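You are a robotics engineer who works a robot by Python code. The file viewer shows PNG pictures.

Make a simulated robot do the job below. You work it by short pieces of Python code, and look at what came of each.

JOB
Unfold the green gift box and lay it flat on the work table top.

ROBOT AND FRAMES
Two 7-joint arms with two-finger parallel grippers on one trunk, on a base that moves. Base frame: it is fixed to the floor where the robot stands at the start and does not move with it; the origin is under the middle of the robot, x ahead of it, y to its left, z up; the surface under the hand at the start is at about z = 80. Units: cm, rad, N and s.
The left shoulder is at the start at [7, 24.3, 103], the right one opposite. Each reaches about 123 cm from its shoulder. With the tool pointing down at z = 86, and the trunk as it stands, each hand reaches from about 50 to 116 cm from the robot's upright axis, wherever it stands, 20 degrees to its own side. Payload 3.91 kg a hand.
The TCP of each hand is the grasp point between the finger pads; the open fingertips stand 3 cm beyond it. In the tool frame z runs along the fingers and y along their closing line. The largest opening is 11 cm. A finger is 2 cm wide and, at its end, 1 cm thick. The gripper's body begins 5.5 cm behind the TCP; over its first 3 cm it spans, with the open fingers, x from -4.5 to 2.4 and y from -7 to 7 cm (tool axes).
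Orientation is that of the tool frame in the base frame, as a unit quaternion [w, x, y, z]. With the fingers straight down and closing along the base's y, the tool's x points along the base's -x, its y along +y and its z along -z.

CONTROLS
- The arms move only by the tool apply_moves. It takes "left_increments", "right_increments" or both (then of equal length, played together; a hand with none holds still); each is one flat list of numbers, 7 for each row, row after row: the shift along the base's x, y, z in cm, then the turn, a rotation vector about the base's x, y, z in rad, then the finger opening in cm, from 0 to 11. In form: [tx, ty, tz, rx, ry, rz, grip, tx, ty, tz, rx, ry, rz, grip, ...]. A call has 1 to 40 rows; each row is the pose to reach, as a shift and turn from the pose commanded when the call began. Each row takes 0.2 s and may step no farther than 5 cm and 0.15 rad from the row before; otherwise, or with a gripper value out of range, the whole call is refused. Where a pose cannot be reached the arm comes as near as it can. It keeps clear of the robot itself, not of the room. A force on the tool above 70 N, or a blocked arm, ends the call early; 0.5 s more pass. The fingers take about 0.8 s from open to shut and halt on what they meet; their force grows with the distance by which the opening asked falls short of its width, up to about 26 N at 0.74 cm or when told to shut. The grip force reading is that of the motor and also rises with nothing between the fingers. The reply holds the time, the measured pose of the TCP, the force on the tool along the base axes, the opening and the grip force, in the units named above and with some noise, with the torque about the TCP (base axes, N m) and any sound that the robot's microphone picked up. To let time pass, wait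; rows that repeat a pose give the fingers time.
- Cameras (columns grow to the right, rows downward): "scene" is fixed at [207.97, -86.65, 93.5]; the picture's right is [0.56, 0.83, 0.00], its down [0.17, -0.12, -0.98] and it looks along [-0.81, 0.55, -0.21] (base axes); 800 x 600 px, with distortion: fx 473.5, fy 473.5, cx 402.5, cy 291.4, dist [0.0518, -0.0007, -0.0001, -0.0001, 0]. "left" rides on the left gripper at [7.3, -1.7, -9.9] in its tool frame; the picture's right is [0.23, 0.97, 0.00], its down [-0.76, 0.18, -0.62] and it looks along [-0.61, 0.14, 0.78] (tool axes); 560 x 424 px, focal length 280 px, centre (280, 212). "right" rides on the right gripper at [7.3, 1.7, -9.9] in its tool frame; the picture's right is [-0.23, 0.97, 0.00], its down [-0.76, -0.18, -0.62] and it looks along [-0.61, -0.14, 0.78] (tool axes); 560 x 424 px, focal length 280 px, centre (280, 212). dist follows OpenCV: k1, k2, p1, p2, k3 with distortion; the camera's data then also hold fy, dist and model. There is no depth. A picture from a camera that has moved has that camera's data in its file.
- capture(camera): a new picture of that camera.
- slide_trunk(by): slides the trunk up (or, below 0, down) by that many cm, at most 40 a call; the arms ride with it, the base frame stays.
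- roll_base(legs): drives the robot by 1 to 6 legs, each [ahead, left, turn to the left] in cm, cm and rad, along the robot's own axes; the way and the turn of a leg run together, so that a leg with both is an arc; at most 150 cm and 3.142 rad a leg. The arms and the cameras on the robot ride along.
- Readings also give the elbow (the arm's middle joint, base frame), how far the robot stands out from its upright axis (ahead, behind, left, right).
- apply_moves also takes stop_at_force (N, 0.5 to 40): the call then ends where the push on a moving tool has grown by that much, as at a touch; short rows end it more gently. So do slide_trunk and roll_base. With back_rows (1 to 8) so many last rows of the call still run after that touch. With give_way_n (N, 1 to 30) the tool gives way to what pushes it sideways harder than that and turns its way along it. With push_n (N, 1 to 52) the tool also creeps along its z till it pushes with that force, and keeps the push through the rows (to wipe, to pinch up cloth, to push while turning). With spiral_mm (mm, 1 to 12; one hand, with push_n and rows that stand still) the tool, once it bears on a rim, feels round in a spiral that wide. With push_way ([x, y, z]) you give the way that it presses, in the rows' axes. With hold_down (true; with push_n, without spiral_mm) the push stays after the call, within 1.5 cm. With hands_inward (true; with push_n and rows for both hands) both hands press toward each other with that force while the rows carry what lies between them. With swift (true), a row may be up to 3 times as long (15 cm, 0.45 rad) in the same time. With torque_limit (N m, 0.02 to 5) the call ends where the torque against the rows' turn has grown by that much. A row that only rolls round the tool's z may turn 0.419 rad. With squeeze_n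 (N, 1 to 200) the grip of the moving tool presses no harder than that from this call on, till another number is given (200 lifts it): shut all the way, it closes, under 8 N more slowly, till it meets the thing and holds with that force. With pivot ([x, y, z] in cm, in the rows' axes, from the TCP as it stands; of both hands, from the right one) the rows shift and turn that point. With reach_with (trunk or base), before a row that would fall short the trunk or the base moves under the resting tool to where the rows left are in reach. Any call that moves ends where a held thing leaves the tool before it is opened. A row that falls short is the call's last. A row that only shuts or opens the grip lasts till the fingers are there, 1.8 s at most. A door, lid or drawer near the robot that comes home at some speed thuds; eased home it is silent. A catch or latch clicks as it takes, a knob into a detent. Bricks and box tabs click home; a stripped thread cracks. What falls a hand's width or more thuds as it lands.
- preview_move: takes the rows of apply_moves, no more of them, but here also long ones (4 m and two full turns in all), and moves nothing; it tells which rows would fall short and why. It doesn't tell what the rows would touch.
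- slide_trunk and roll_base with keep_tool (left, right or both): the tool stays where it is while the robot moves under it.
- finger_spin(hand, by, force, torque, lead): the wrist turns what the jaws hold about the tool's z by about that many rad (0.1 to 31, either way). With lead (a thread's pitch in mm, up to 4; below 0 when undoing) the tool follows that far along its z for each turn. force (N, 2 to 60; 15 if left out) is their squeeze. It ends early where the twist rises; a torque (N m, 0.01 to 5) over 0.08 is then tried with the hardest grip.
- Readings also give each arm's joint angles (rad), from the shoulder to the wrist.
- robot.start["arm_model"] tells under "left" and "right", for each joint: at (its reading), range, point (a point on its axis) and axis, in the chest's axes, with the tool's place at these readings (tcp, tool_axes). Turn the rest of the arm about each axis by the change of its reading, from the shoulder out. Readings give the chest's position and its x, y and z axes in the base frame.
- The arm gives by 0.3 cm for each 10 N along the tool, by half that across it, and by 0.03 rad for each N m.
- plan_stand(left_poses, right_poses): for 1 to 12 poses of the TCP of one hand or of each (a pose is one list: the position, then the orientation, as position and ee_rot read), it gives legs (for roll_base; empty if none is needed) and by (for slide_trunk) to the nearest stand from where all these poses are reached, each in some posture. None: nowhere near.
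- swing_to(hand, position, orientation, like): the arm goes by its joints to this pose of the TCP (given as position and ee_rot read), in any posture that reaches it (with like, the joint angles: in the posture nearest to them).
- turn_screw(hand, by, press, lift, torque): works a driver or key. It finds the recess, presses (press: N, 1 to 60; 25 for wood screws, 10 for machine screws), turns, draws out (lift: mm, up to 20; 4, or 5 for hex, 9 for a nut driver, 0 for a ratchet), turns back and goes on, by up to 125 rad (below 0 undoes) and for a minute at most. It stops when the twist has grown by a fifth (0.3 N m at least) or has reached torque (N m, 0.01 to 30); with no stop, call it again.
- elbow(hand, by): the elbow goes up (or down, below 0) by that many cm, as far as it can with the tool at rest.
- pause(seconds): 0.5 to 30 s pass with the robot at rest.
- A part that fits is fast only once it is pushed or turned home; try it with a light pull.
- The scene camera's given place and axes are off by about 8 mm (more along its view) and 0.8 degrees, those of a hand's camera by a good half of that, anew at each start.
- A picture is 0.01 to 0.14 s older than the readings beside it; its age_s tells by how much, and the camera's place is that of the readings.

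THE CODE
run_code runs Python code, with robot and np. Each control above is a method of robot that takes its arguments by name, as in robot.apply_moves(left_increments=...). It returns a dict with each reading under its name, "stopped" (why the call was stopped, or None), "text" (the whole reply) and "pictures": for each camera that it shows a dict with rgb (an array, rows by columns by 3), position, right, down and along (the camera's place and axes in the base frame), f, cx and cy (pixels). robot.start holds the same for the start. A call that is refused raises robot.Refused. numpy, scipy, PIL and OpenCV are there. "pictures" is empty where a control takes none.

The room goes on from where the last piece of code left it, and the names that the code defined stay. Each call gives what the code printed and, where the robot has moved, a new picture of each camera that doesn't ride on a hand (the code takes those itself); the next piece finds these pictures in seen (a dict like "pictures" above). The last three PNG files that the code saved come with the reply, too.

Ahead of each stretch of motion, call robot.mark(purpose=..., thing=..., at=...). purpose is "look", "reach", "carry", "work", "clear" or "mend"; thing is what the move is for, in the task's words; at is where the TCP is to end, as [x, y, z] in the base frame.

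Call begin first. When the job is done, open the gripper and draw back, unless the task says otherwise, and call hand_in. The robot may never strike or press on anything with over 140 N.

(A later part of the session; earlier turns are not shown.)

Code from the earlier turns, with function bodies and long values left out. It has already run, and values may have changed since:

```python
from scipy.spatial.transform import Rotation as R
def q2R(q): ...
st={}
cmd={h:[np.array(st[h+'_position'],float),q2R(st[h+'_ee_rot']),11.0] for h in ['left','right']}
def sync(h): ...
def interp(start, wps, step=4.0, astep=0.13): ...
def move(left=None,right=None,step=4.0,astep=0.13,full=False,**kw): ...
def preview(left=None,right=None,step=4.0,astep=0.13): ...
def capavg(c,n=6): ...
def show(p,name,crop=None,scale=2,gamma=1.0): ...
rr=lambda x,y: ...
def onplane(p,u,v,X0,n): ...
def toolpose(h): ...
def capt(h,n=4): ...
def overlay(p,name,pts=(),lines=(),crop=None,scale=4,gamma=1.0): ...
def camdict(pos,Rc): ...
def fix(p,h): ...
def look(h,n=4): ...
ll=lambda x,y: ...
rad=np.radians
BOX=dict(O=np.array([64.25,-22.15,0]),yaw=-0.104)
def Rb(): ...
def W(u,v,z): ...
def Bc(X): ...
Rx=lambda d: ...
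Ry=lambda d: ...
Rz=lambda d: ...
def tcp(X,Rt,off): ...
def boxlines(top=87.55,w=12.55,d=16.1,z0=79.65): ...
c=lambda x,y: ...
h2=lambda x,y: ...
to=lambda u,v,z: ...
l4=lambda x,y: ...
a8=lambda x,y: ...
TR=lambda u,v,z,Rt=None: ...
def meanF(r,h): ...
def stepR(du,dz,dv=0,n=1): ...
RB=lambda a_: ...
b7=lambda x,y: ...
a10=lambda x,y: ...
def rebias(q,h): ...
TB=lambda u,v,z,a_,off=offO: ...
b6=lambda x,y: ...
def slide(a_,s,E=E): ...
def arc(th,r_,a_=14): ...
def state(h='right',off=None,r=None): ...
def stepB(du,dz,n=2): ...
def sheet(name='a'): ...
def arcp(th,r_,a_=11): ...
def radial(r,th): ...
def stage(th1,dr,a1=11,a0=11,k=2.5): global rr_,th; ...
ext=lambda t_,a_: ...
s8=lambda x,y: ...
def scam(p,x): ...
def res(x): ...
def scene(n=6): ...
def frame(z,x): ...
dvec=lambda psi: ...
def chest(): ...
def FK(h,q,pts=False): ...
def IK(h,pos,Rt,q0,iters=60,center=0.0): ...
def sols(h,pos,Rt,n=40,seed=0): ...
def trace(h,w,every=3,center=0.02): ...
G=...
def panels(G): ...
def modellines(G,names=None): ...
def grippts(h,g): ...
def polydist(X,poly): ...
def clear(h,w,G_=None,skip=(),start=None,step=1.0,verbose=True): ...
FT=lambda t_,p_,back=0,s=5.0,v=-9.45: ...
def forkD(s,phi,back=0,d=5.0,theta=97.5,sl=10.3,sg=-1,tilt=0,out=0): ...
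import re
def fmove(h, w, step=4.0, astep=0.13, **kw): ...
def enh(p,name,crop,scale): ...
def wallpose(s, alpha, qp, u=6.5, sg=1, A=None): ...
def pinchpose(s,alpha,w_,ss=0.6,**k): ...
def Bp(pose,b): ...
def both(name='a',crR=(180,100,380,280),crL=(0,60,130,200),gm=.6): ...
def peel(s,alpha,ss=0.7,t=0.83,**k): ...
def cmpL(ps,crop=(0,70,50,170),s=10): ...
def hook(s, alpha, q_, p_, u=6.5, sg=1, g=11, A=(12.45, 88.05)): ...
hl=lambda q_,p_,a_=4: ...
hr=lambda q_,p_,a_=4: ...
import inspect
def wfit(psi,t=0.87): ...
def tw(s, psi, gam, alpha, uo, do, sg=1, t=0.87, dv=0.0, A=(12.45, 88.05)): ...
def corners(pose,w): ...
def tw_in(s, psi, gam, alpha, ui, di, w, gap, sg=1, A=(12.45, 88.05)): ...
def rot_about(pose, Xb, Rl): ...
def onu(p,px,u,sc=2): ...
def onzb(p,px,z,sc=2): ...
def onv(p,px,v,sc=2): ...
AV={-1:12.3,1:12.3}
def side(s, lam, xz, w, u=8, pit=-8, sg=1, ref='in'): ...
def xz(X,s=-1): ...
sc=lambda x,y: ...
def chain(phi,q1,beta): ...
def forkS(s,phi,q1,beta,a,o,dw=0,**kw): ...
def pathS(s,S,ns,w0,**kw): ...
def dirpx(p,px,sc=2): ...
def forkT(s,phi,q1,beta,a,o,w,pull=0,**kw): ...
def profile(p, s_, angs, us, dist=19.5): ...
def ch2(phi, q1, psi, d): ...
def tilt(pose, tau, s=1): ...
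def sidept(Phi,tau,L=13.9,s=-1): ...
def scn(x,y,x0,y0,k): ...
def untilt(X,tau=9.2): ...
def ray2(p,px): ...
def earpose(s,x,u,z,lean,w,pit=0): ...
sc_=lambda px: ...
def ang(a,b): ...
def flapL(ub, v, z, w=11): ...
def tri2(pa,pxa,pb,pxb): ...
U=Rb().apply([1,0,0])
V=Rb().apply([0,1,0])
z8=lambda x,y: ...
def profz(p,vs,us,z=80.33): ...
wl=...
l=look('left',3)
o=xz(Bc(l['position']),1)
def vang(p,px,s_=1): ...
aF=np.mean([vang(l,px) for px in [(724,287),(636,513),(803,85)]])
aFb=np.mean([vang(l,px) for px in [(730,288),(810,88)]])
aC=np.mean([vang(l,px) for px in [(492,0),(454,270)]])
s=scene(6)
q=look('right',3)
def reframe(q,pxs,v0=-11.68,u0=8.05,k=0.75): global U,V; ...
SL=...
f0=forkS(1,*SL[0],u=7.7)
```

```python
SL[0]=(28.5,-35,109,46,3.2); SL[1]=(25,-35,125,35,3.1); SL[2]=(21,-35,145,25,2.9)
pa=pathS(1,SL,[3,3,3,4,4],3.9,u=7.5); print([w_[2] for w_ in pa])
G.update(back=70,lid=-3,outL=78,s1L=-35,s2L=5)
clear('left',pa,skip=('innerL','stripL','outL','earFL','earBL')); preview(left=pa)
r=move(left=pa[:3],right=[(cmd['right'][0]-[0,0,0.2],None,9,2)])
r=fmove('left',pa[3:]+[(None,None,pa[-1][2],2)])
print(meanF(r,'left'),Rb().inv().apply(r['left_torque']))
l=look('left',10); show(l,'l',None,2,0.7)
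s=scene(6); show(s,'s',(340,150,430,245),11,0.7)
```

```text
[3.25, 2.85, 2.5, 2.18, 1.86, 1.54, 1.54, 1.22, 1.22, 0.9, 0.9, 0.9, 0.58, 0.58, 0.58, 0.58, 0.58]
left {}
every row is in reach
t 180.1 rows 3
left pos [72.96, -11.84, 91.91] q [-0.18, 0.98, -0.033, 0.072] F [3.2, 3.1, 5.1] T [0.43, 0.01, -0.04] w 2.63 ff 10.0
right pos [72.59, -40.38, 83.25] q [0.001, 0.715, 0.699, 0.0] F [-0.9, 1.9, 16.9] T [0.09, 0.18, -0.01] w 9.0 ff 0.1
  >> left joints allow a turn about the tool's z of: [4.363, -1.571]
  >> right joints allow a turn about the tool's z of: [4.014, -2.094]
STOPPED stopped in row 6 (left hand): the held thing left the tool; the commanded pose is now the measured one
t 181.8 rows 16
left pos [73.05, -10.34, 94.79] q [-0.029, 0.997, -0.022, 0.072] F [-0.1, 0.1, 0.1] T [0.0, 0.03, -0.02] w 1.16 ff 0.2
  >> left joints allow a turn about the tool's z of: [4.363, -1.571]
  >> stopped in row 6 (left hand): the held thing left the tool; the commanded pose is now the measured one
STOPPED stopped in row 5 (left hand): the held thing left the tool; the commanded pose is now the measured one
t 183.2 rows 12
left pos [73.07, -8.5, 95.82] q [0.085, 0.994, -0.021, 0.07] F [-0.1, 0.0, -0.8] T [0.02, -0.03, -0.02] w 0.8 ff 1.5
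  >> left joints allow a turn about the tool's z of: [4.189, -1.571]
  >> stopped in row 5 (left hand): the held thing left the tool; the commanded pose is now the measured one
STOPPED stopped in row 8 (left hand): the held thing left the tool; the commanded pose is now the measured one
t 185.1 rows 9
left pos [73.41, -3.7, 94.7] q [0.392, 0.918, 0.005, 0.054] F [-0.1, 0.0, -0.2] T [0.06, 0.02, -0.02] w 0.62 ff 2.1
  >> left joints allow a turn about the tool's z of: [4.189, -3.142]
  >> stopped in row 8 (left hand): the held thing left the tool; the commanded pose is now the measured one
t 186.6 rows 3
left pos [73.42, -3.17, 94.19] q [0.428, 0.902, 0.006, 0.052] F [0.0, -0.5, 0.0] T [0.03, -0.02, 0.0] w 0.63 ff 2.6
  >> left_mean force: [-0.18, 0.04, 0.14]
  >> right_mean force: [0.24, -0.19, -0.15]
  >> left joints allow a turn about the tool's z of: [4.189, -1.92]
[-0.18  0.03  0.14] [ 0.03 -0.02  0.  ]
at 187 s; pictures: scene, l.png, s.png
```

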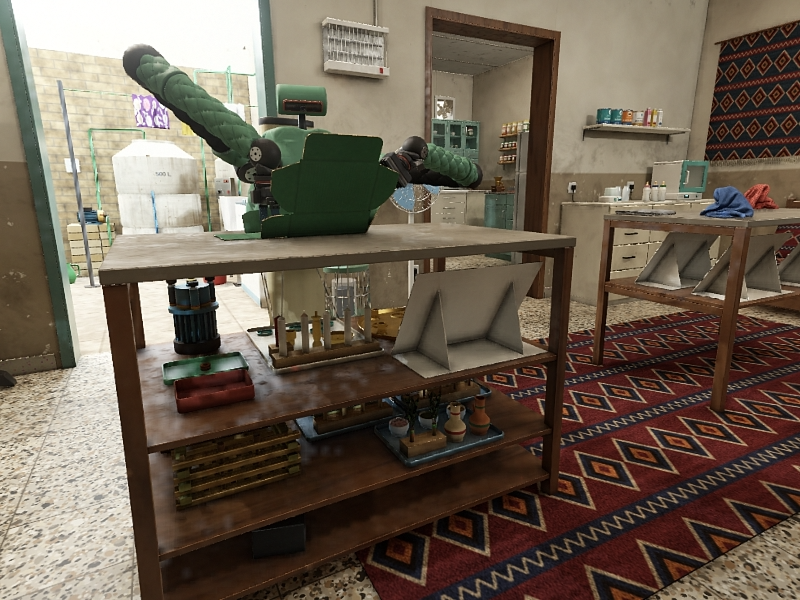

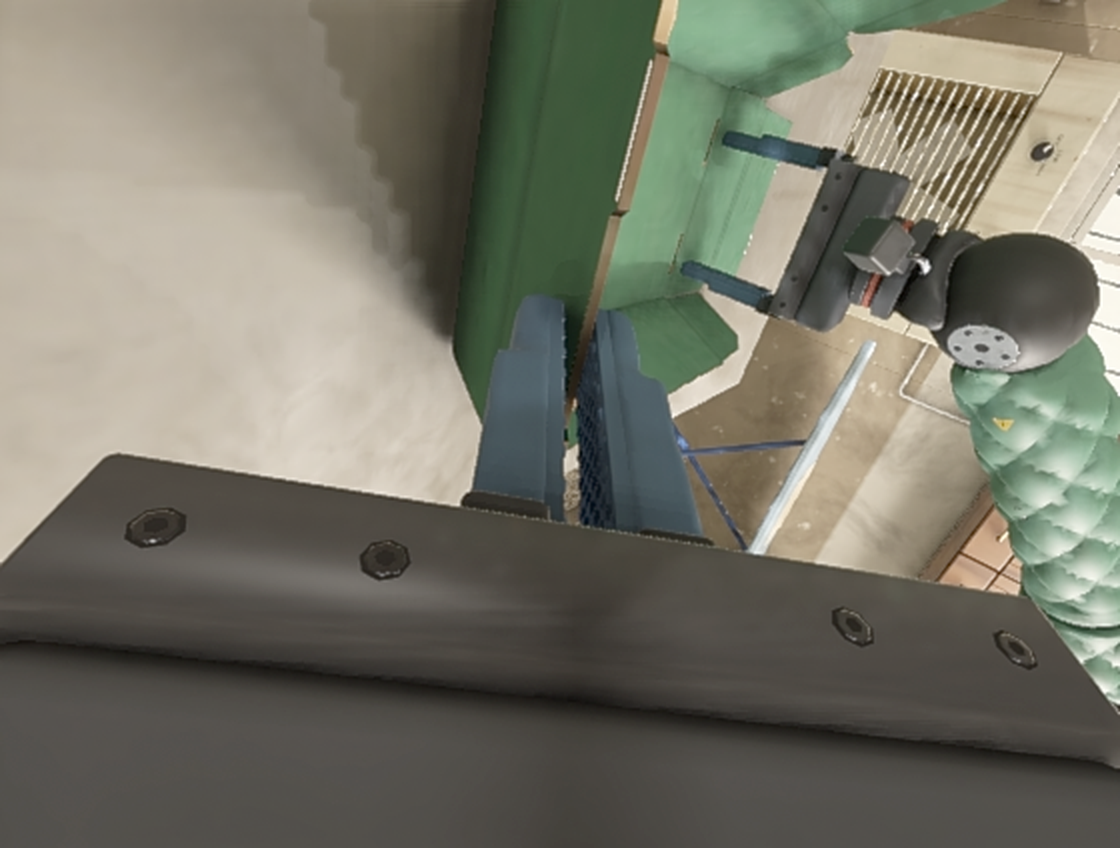

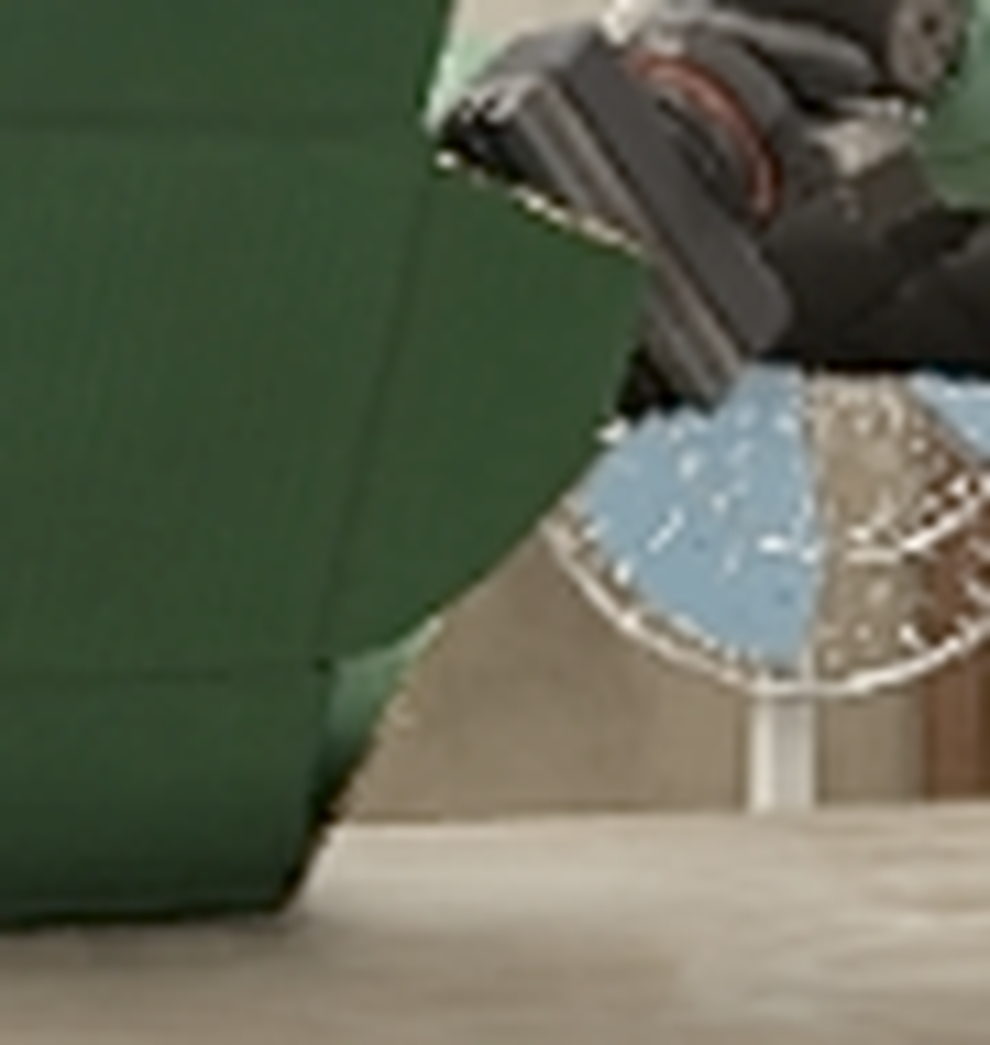

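```python
r=robot.pause(seconds=0.5) if False else None
q=look('right',4); show(q,'q',None,2,0.8)
print(st['right_position'],cmd['right'][0])
s=scene(6); show(s,'s',(205,120,430,250),6,0.7)
print(np.round(Bc(l['position']),2))
```

```text
[72.59, -40.34, 83.36] [ 72.57 -40.57  82.79]
[12.9  29.69 99.52]
at 187 s; pictures: q.png, s.png
```

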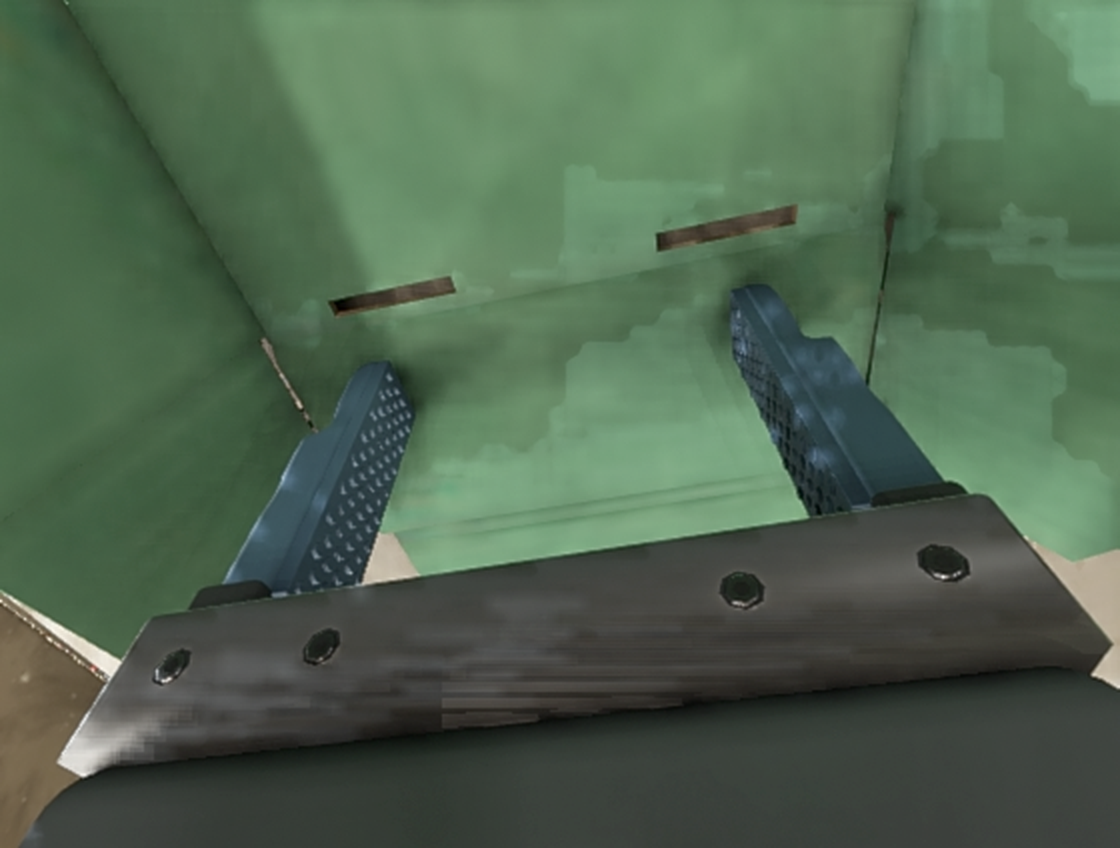

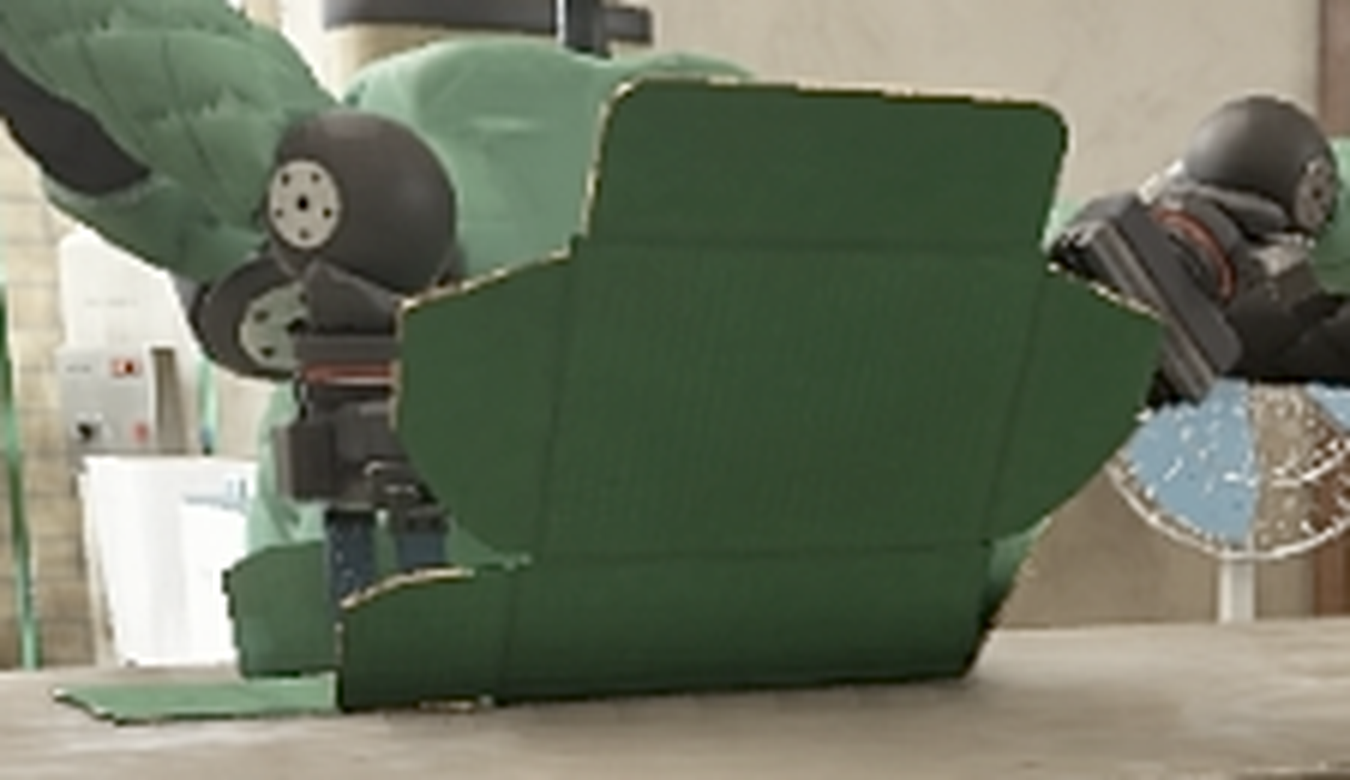

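```python
sync('right')
reframe(q,[(333,309),(453,285),(657,242),(797,214)],k=0.7)
o=xz(Bc(l['position']),1); print(np.round(o,2))
print([round(vang(l,px),2) for px in [(495,0),(453,345),(615,213),(655,35),(575,385)]])
print(np.round([xz(c_,1) for c_ in corners((np.array(st['left_position']),q2R(st['left_ee_rot'])),0.63)],2),Bc(st['left_position']))
angs=np.arange(-55,-47,0.2); pr=profile(l,1,angs,np.linspace(9,13.5,60))
print([(round(a,1),round(v_,1)) for a,v_ in zip(angs,pr[:,1])])
show(l,'l2',(220,0,340,150),8,0.5)
```

```text
[  8.38 -14.52  80.33] 0.014
{'O': array([ 65.38, -25.92,   0.  ]), 'yaw': np.float64(-0.0412551050591777)}
[20.08 19.32]
[np.float64(-45.57), np.float64(-45.93), np.float64(-59.56), np.float64(-59.05), np.float64(-60.08)]
[[ 8.46 11.77]
 [ 8.65 11.95]
 [ 8.06 12.26]
 [ 8.25 12.44]] [ 7.1  23.06 94.19]
[(np.float64(-55.0), np.float64(55.8)), (np.float64(-54.8), np.float64(55.6)), (np.float64(-54.6), np.float64(55.4)), (np.float64(-54.4), np.float64(55.3)), (np.float64(-54.2), np.float64(55.3)), (np.float64(-54.0), np.float64(55.2)), (np.float64(-53.8), np.float64(55.2)), (np.float64(-53.6), np.float64(55.2)), (np.float64(-53.4), np.float64(55.4)), (np.float64(-53.2), np.float64(55.4)), (np.float64(-53.0), np.float64(55.5)), (np.float64(-52.8), np.float64(55.5)), (np.float64(-52.6), np.float64(55.5)), (np.float64(-52.4), np.float64(55.7)), (np.float64(-52.2), np.float64(55.7)), (np.float64(-52.0), np.float64(55.5)), (np.float64(-51.8), np.float64(55.4)), (np.float64(-51.6), np.float64(55.5)), (np.float64(-51.4), np.float64(55.6)), (np.float64(-51.2), np.float64(54.2)), (np.float64(-51.0), np.float64(51.4)), (np.float64(-50.8), np.float64(48.0)), (np.float64(-50.6), np.float64(47.9)), (np.float64(-50.4), np.float64(49.9)), (np.float64(-50.2), np.float64(52.2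)), (np.float64(-50.0), np.float64(54.4)), (np.float64(-49.8), np.float64(55.5)), (np.float64(-49.6), np.float64(55.8)), (np.float64(-49.4), np.float64(55.3)), (np.float64(-49.2), np.float64(54.3)), (np.float64(-49.0), np.float64(53.2)), (np.float64(-48.8), np.float64(52.0)), (np.float64(-48.6), np.float64(50.6)), (np.float64(-48.4), np.float64(48.6)), (np.float64(-48.2), np.float64(46.5)), (np.float64(-48.0), np.float64(44.3)), (np.float64(-47.8), np.float64(42.2)), (np.float64(-47.6), np.float64(39.8)), (np.float64(-47.4), np.float64(37.3)), (np.float64(-47.2), np.float64(34.6))]
at 187 s; pictures: l2.png
```

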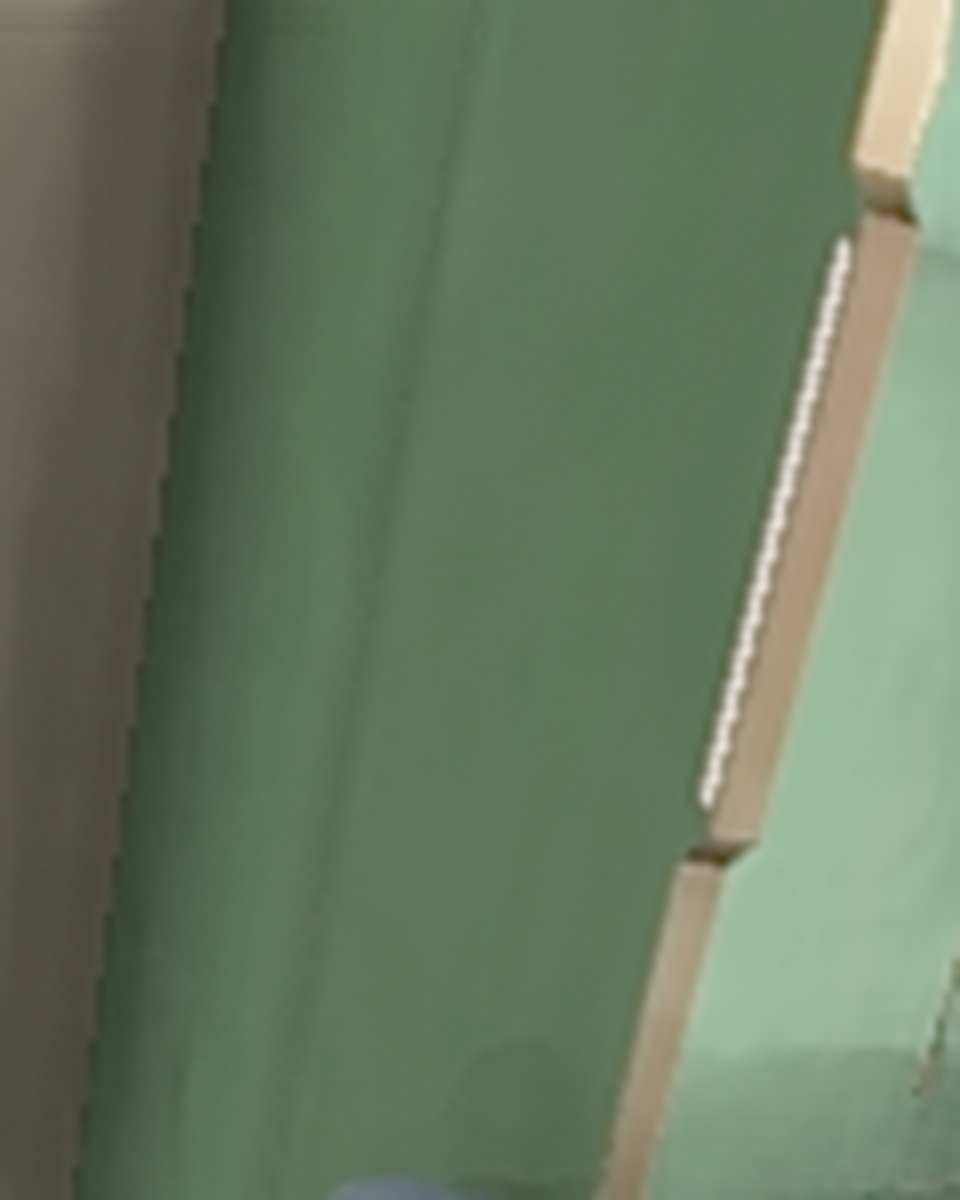

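```python
ZP=82.95   # commanded height of the holding hand (about 12 N)
def hmove(h,w,hold='right',zp=None,step=4.0,astep=0.13):
    # fork move; after a false stop the holding hand's press is restored and the rest of the rows follow
    zp=ZP if zp is None else zp
    rows=interp(cmd[h],w,step,astep)
    for _ in range(5):
        ph=cmd[hold][0].copy(); ph[2]=zp
        r=move(**{h:[(p,r_,g,1) for p,r_,g in rows],hold:[(ph,None,cmd[hold][2],1)]},step=5.0,astep=0.15)
        if r['stopped'] and 'left the tool' in r['stopped']:
            k=int(re.search(r'row (\d+)',r['stopped']).group(1)); rows=rows[max(k-2,0):]
            if not rows: break
        else: break
    return r
A_=np.array([32,-25,217.5,14,1.25]); B_=np.array([10,-25,232,10,1.9])
f0=forkT(1,*A_,0.58,u=7.1); print(np.round([xz(c_,1) for c_ in corners(f0[:2],0.58)],2))
wl=[(None,None,0.58,1)]+[(*forkT(1,*(A_+(B_-A_)*i/5),0.58,u=7.1),1) for i in range(1,6)]+[(None,None,0.58,2)]
preview(left=wl)
r=hmove('left',wl)
print(meanF(r,'left'),meanF(r,'right'),Rb().inv().apply(r['left_torque']))
l=look('left',12); show(l,'l',None,2,0.7); show(l,'l2',(220,0,340,150),8,0.5)
o=xz(Bc(l['position']),1); print(np.round(o,2))
print(np.round([xz(c_,1) for c_ in corners((np.array(st['left_position']),q2R(st['left_ee_rot'])),0.63)],2))
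angs=np.arange(-66,-58,0.2); pr=profile(l,1,angs,np.linspace(9,13.5,60))
print([(float(round(a,1)),float(round(v_,1))) for a,v_ in zip(angs,pr[:,1])])
```

```text
[[ 8.3  11.55]
 [ 8.52 11.73]
 [ 7.94 12.01]
 [ 8.16 12.18]]
every row is in reach
t 188.4 rows 8
left pos [72.89, -5.04, 93.31] q [0.513, 0.857, 0.018, 0.049] F [0.8, 1.1, 0.2] T [0.05, -0.03, -0.01] w 0.59 ff 1.4
right pos [72.67, -40.44, 83.36] q [0.0, 0.713, 0.701, 0.0] F [-0.8, -0.5, 6.1] T [0.03, 0.11, 0.12] w 9.03 ff 0.0
  >> left_mean force: [1.22, 1.08, 1.13]
  >> right_mean force: [-1.51, -0.65, 6.3]
  >> left joints allow a turn about the tool's z of: [4.014, -3.84]
  >> right joints allow a turn about the tool's z of: [4.014, -2.094]
[1.17 1.13 1.13] [-1.48 -0.71  6.3 ] [ 0.05 -0.03 -0.01]
[18.99 16.57]
[[ 6.18 11.36]
 [ 6.42 11.49]
 [ 5.88 11.91]
 [ 6.12 12.05]]
[(-66.0, 48.3), (-65.8, 48.1), (-65.6, 47.7), (-65.4, 47.2), (-65.2, 46.4), (-65.0, 45.3), (-64.8, 44.1), (-64.6, 42.9), (-64.4, 42.0), (-64.2, 40.2), (-64.0, 35.8), (-63.8, 34.7), (-63.6, 36.9), (-63.4, 37.6), (-63.2, 36.9), (-63.0, 35.1), (-62.8, 39.5), (-62.6, 44.2), (-62.4, 45.5), (-62.2, 46.1), (-62.0, 46.7), (-61.8, 47.7), (-61.6, 49.2), (-61.4, 50.7), (-61.2, 52.0), (-61.0, 53.2), (-60.8, 54.0), (-60.6, 54.8), (-60.4, 55.8), (-60.2, 56.7), (-60.0, 57.3), (-59.8, 57.8), (-59.6, 58.2), (-59.4, 58.5), (-59.2, 58.6), (-59.0, 58.6), (-58.8, 58.7), (-58.6, 58.9), (-58.4, 59.0), (-58.2, 59.1)]
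at 188 s; pictures: scene, l.png, l2.png
```

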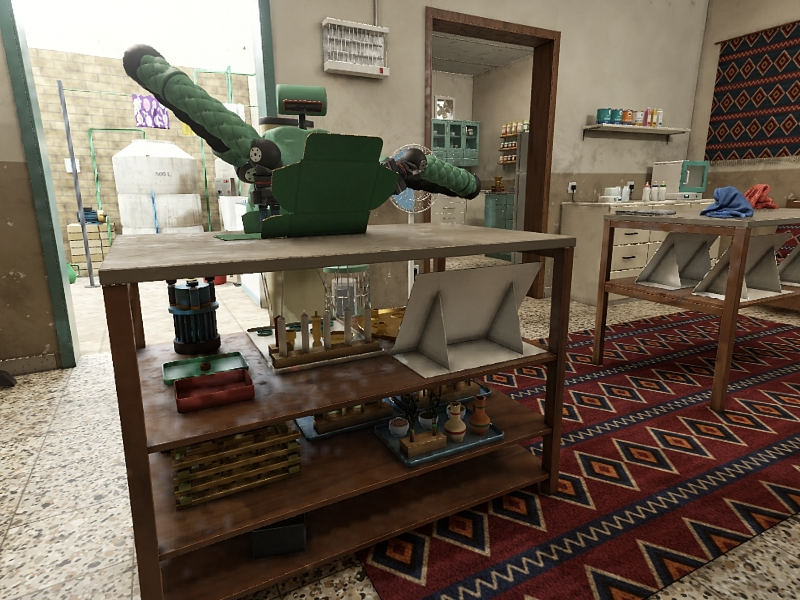

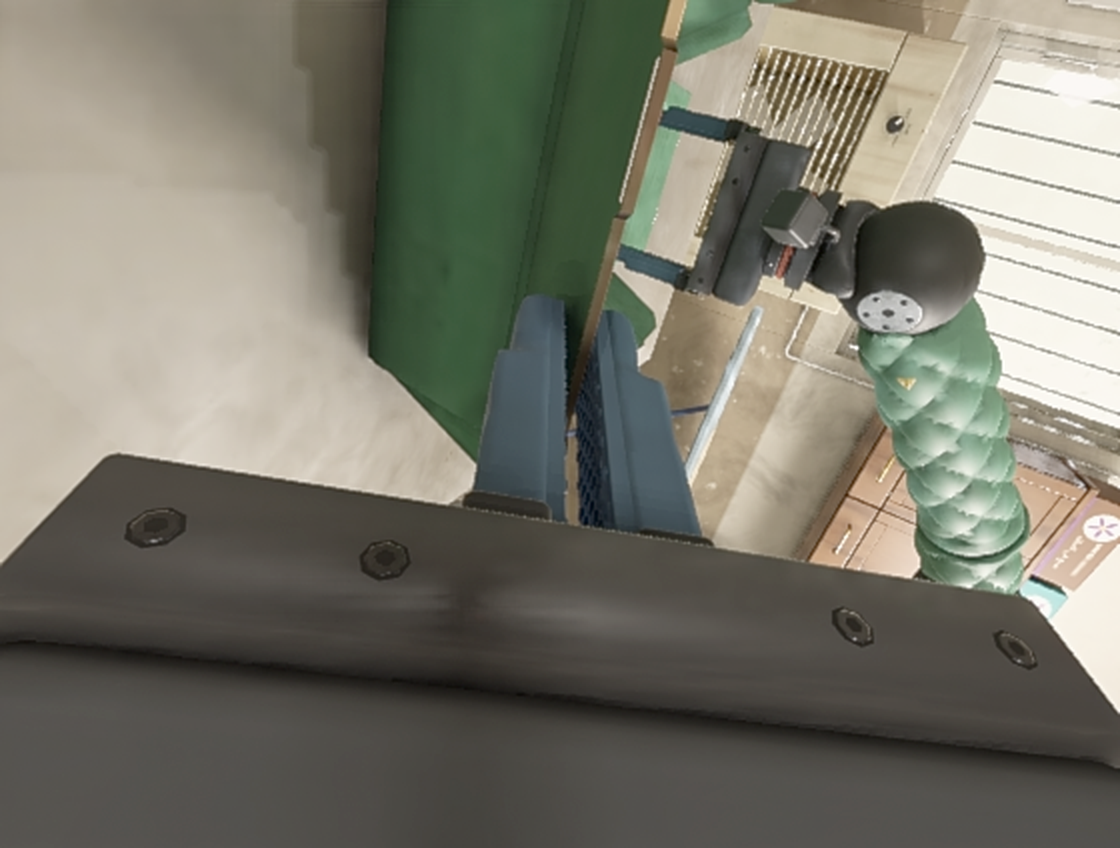

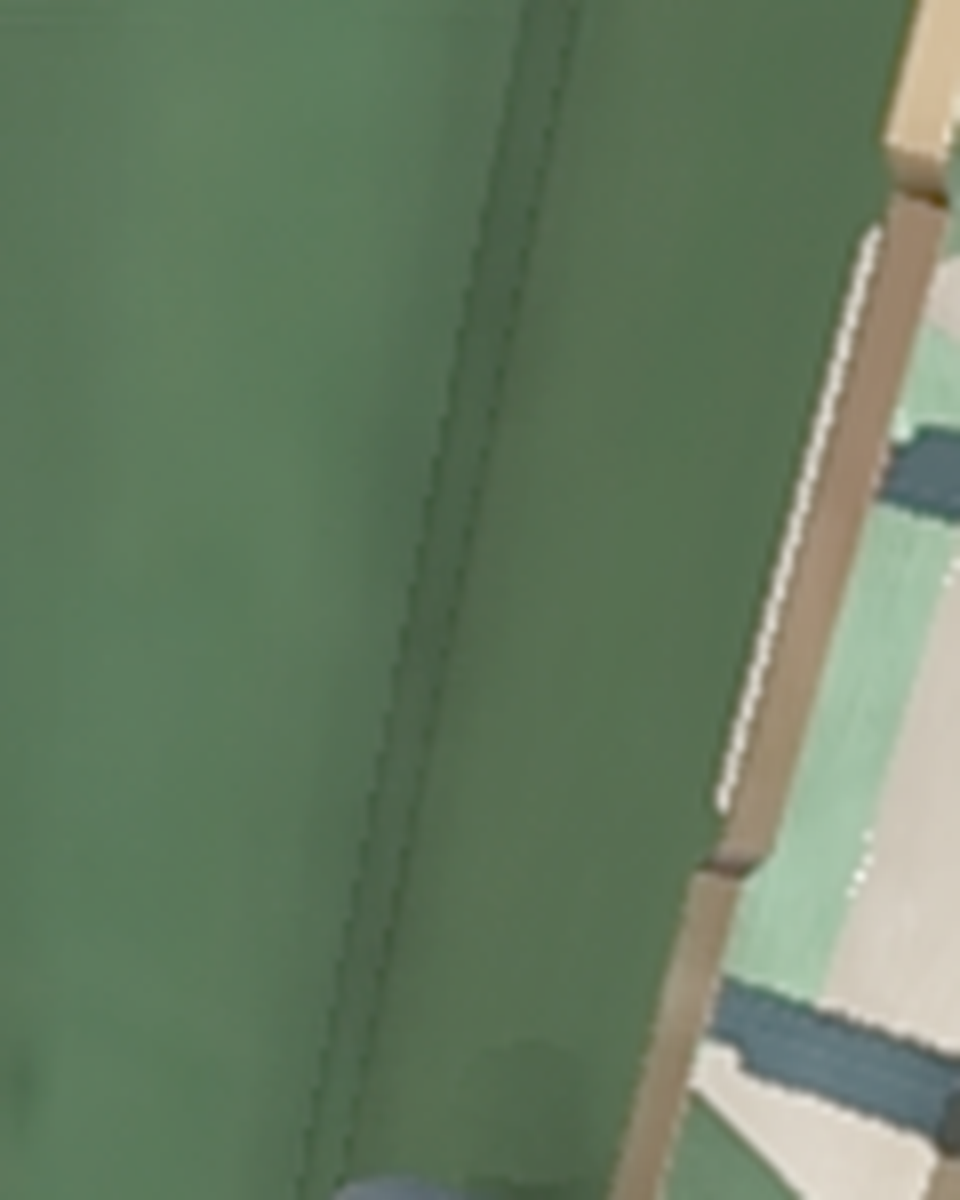

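```python
ZP=82.8
def chain3(phi,q1,psi,d):
    e=lambda a:np.array([np.sin(rad(a)),np.cos(rad(a))])
    return 7.6*e(phi)+0.65*e(phi-q1)+d*e(psi)
def forkM(s,phi,q1,psi,a,d,w,u=7.1):
    # loose fork, hand turned a further outward than the panel; the pad tip that bears sits on the panel at d
    n_out=np.array([np.cos(rad(psi)),-np.sin(rad(psi))]); off=(w/2-0.135)*np.clip(-a/10,-1,1)
    return side(s,-(psi+a),chain3(phi,q1,psi,d)+n_out*off,w,u=u,ref='mid')
K=np.array([(9.3,-12,54,8,5.62),(28,-2,37,0,5.6),(48,14,18.5,-10,5.6)])
f0=forkM(1,*K[0],0.58); print(np.round([xz(c_,1) for c_ in corners(f0[:2],0.58)],2))
wl=[(*forkM(1,*(K[j]+(K[j+1]-K[j])*i/4),0.58),1) for j in (0,1) for i in range(1,5)]+[(None,None,0.58,2)]
preview(left=wl)
r=hmove('left',wl)
print(meanF(r,'left'),meanF(r,'right'),Rb().inv().apply(r['left_torque']))
l=look('left',6); show(l,'l',None,2,0.7)
s=scene(6); show(s,'s',(340,150,430,245),11,0.7)
print(np.round([xz(c_,1) for c_ in corners((np.array(st['left_position']),q2R(st['left_ee_rot'])),0.6)],2),np.round(xz(Bc(l['position']),1),2))
```

```text
[[ 5.95 11.19]
 [ 6.2  11.32]
 [ 5.68 11.7 ]
 [ 5.92 11.83]]
every row is in reach
t 191.2 rows 10
left pos [72.8, -5.41, 94.18] q [0.075, 0.995, -0.015, 0.067] F [1.5, 0.9, 1.2] T [-0.07, 0.01, 0.03] w 0.6 ff 2.1
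right pos [72.7, -40.39, 83.36] q [0.001, 0.713, 0.701, 0.0] F [2.0, -0.4, 10.3] T [-0.03, 0.09, 0.09] w 9.03 ff 0.1
  >> left_mean force: [1.39, -0.18, 0.73]
  >> right_mean force: [1.02, -1.15, 10.38]
  >> left joints allow a turn about the tool's z of: [4.189, -1.571]
  >> right joints allow a turn about the tool's z of: [4.014, -2.094]
[ 1.4  -0.12  0.73] [ 1.07 -1.11 10.38] [-0.07  0.01  0.03]
[[ 8.23 10.86]
 [ 8.28 11.13]
 [ 7.64 10.95]
 [ 7.68 11.22]] [11.83 24.05]
at 191 s; pictures: scene, l.png, s.png
```

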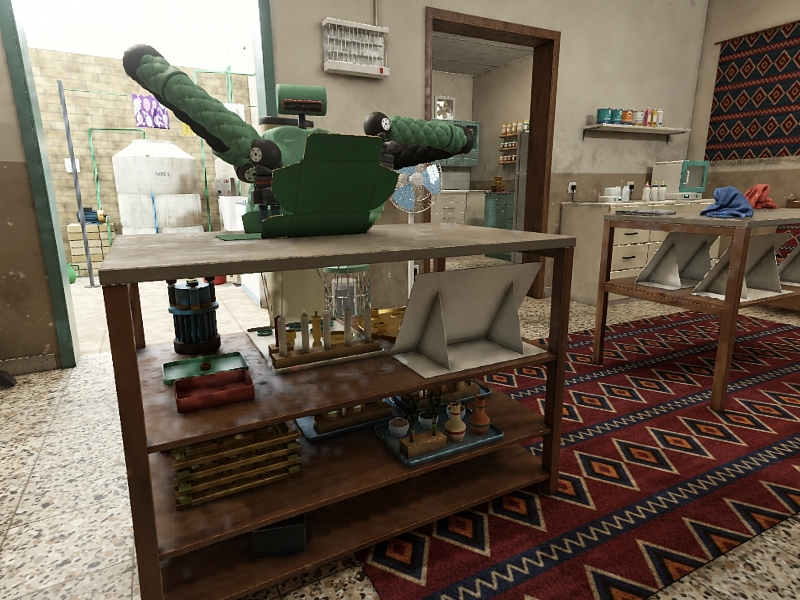

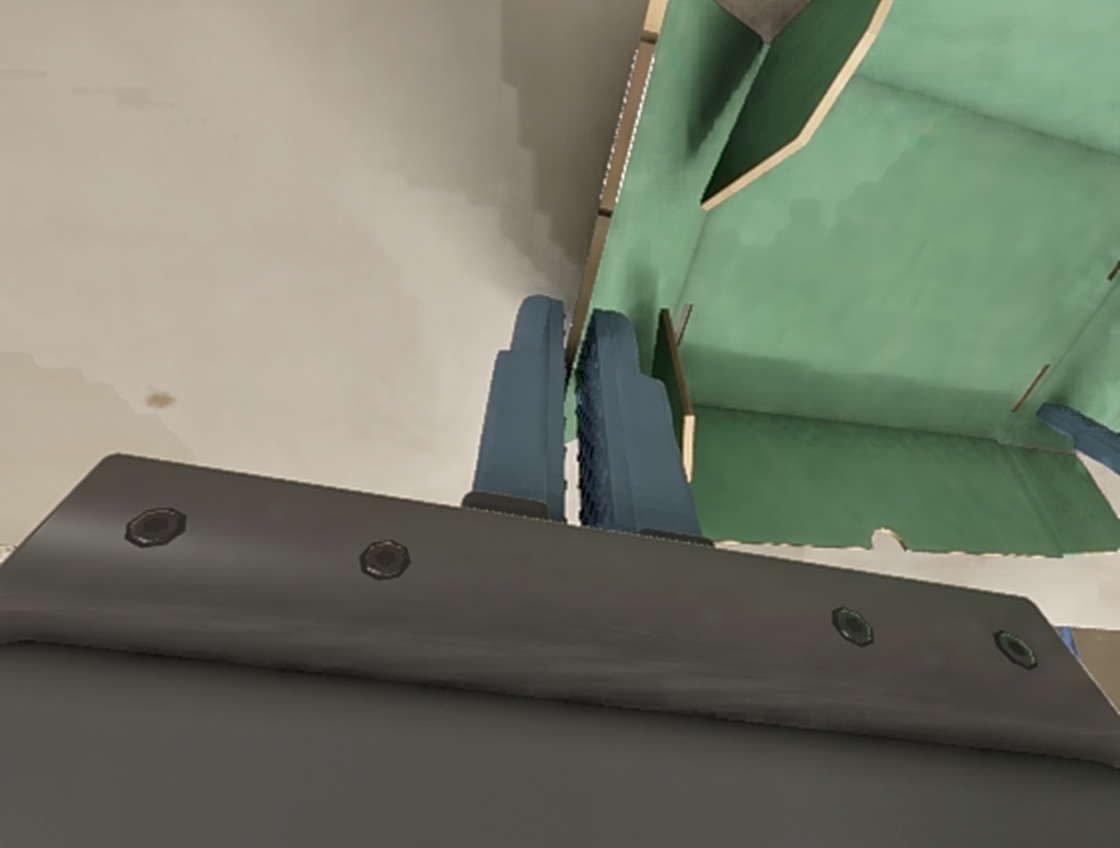

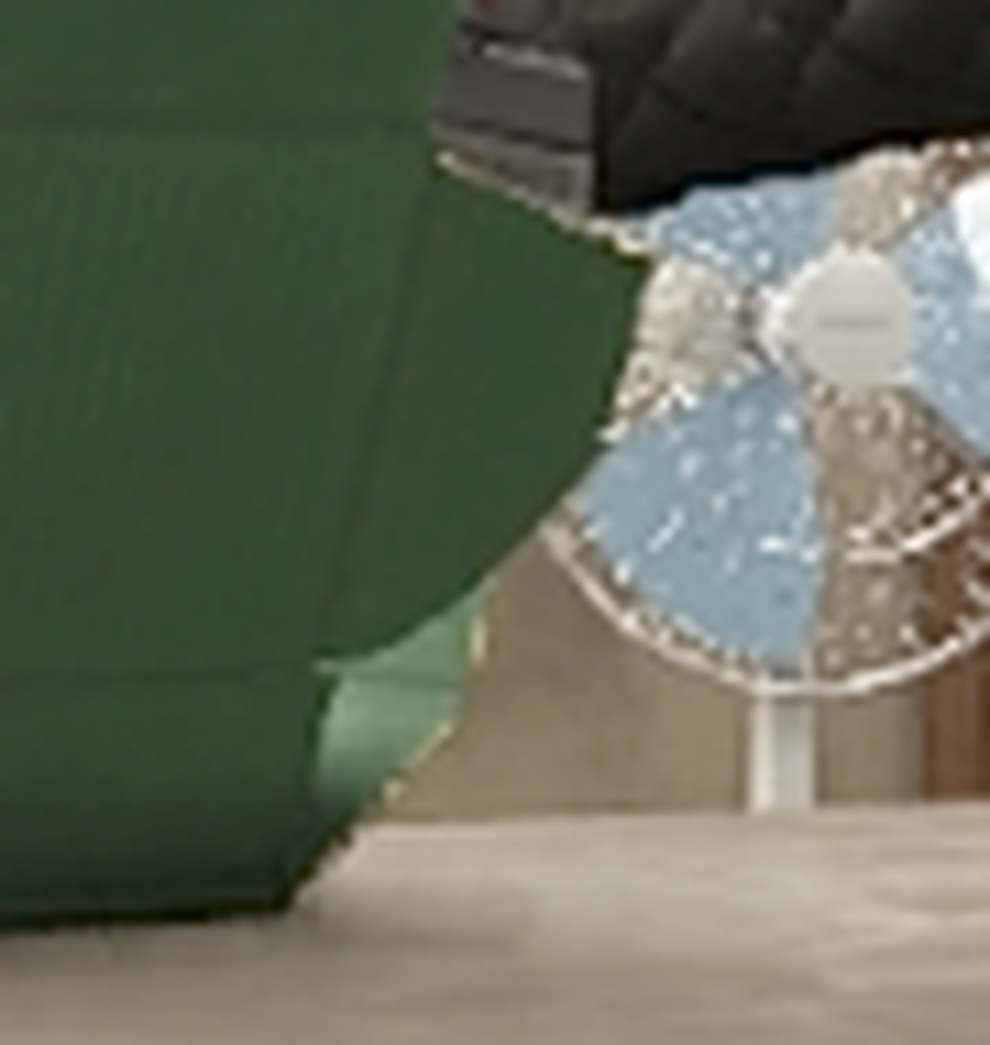

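```python
print([round(vang(l,px),1) for px in [(608,215),(598,215),(650,40)]])
q=look('right',4); show(q,'q',None,2,0.8)
print('front crease',[np.round(onzb(l,px,80.33),2) for px in [(700,405),(1000,440)]],'back crease',[np.round(onzb(l,px,80.33),2) for px in [(862,77),(1118,163)]])
for z in (86.8,87.2,87.6): print(z,[np.round(onzb(l,px,z),2) for px in [(720,545),(872,546),(905,550),(1060,555)]])
print('slots',[np.round(onzb(l,px,80.33),2) for px in [(690,306),(1047,366),(1014,411)]])
for z in (87.5,88.5,89.5): print('ears',z,[np.round(onzb(l,px,z),2) for px in [(688,418),(665,312),(706,207),(803,143)]])
```

```text
[np.float64(-16.9), np.float64(-15.9), np.float64(-16.5)]
front crease [array([ 0.11,  9.35, 80.33]), array([  0.35, -11.76,  80.33])] back crease [array([15.61,  8.18, 80.33]), array([15.57, -6.65, 80.33])]
86.8 [array([-3.77,  9.49, 86.8 ]), array([-3.29,  0.98, 86.8 ]), array([-3.43, -1.22, 86.8 ]), array([ -3.15, -12.09,  86.8 ])]
87.2 [array([-3.41,  9.83, 87.2 ]), array([-2.94,  1.51, 87.2 ]), array([-3.07, -0.64, 87.2 ]), array([ -2.8 , -11.26,  87.2 ])]
87.6 [array([-3.04, 10.17, 87.6 ]), array([-2.58,  2.04, 87.6 ]), array([-2.71, -0.05, 87.6 ]), array([ -2.44, -10.43,  87.6 ])]
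slots [array([ 5.26, 11.91, 80.33]), array([  5.5 , -11.17,  80.33]), array([  2.42, -11.19,  80.33])]
ears 87.5 [array([ 3.14, 14.08, 87.5 ]), array([ 7.  , 16.39, 87.5 ]), array([10.41, 16.23, 87.5 ]), array([12.69, 13.95, 87.5 ])]
ears 88.5 [array([ 3.68, 14.68, 88.5 ]), array([ 7.32, 16.86, 88.5 ]), array([10.52, 16.71, 88.5 ]), array([12.66, 14.57, 88.5 ])]
ears 89.5 [array([ 4.23, 15.29, 89.5 ]), array([ 7.63, 17.33, 89.5 ]), array([10.63, 17.19, 89.5 ]), array([12.64, 15.18, 89.5 ])]
at 191 s; pictures: q.png
```

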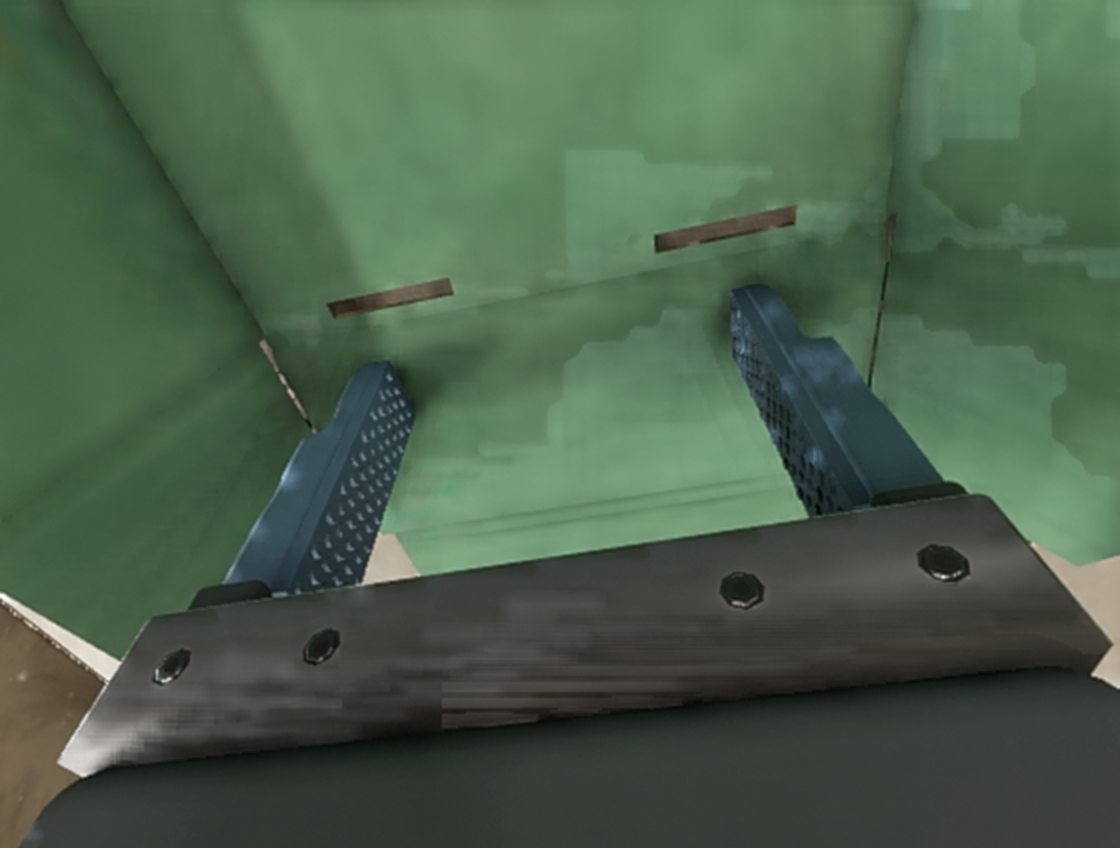

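```python
def fw(th,kap=38,vt=-4.0,rt=4.7,out=0,tau=0):
    up=np.array([-np.sin(rad(th)),0,np.cos(rad(th))]); vv=np.array([0,1.,0])
    zt=-np.cos(rad(kap))*up+np.sin(rad(kap))*vv; xt=np.sin(rad(kap))*up+np.cos(rad(kap))*vv
    T=np.array([0.135,vt,80.185])+rt*up
    pose=(W(*(T-(3+out)*zt)),frame(zt,xt))
    return rot_about(pose,(16,0,80.05),Ry(tau))
G.update(front=65.5,back=60,lid=-3,outL=56,s1L=0,s2L=0,earFL=70,earBL=70)
p_=cmd['right'][0]; r_=cmd['right'][1]
g0=fw(24.5); pre=fw(24.5,out=6)
wr=[(p_+[0,0,4],r_,8,2),(W(4.5,-13.5,93.0),(R.from_rotvec(0.5*(pre[1]*r_.inv()).as_rotvec())*r_),5,4),(*pre,3,4),(*g0,3,3)]
clear('right',wr)
preview(right=wr+[(*tilt(g0,9.2,-1),0,2),(*g0,0,2)]+[(*fw(24.5+(106-24.5)*f,tau=26*f),0,2) for f in (0.25,0.5,0.75,1)])
trace('right',wr+[(*fw(24.5+(106-24.5)*f,tau=26*f),0,3) for f in (0.25,0.5,0.75,1)])
print(fw(106,tau=26)[0]); print(st['right_joint angles'])
```

```text
right {'floor': (np.float64(0.83), 0.03, [1.0, 5.4, 3.0]), 'front': (np.float64(0.43), 0.63, [-1.0, -2.9, 3.0]), 'earFR': (np.float64(1.07), 1.0, [-4.5, 0.0, -5.5]), 'outR': (np.float64(0.44), 0.03, [1.0, -5.4, 3.0]), 'table': (np.float64(0.74), 0.03, [1.0, -5.4, 3.0])}
every row is in reach
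0 [-0.74  2.33  0.42  1.88 -1.13  1.01 -0.93] 0.0 [ 35. -62. 129.]
3 [-0.64  2.19  0.45  1.94 -1.11  0.97 -1.  ] 0.0 [ 29. -67. 128.]
6 [-0.55  1.98  0.48  2.06 -1.1   0.86 -1.06] 0.0 [ 22. -73. 121.]
9 [-0.48  1.72  0.44  2.25 -1.18  0.73 -1.1 ] 0.0 [ 14. -77. 110.]
12 [-0.63  1.88  0.44  2.24 -1.18  0.51 -1.09] 0.0 [ 20. -75. 116.]
15 [-0.51  1.81  0.32  2.33 -1.55  0.37 -0.93] 0.0 [ 17. -76. 114.]
18 [-0.52  1.68  0.32  2.39 -2.03  0.32 -0.71] 0.0 [ 14. -78. 108.]
21 [-0.68  1.59  0.44  2.42 -2.65  0.26 -0.35] 0.0 [ 11. -78. 104.]
24 [-1.14  1.58  0.82  2.45 -2.86  0.29  0.37] 26.33 [ 11. -78. 103.]
[ 59.99 -31.55  88.35]
[-0.796, 2.349, 0.428, 1.852, -1.131, 0.983, -0.941]
at 191 s; pictures: scene
```

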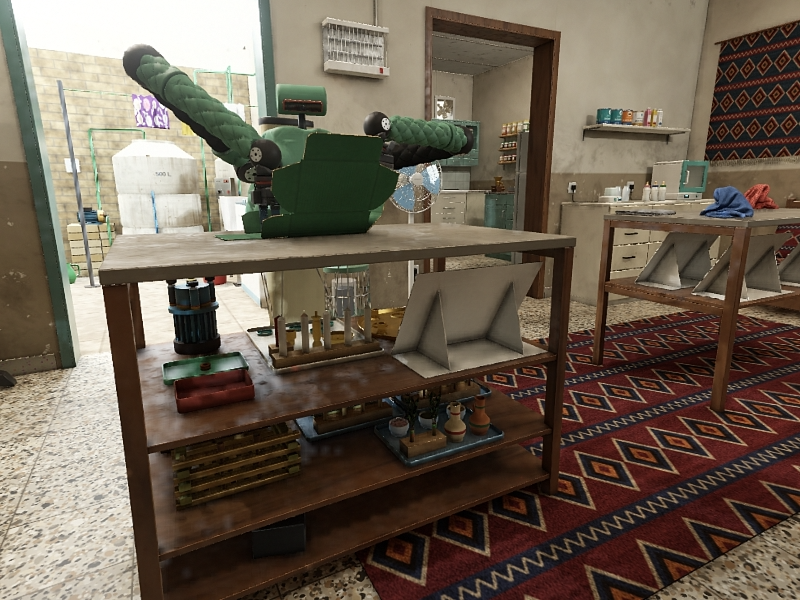

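```python
am=robot.start['arm_model']['right']; print([j['range'] for j in (am['joints'] if isinstance(am,dict) and 'joints' in am else am)] if True else 0)
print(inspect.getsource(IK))
for kap,vt in ((10,-6),(20,-6),(25,-8),(55,-2)):
    print('kappa',kap)
    g_=fw(24.5,kap,vt); pr_=fw(24.5,kap,vt,out=6)
    trace('right',[(p_+[0,0,4],r_,8,2),(*pr_,3,8),(*g_,3,2)]+[(*fw(24.5+(106-24.5)*f,kap,vt,tau=26*f),0,3) for f in (0.25,0.5,0.75,1)],every=4)
```

```text
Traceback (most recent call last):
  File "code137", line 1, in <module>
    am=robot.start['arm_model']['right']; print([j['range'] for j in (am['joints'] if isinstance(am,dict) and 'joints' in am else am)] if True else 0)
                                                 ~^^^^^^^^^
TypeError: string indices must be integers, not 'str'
at 191 s; pictures: none, as the robot has not moved
```

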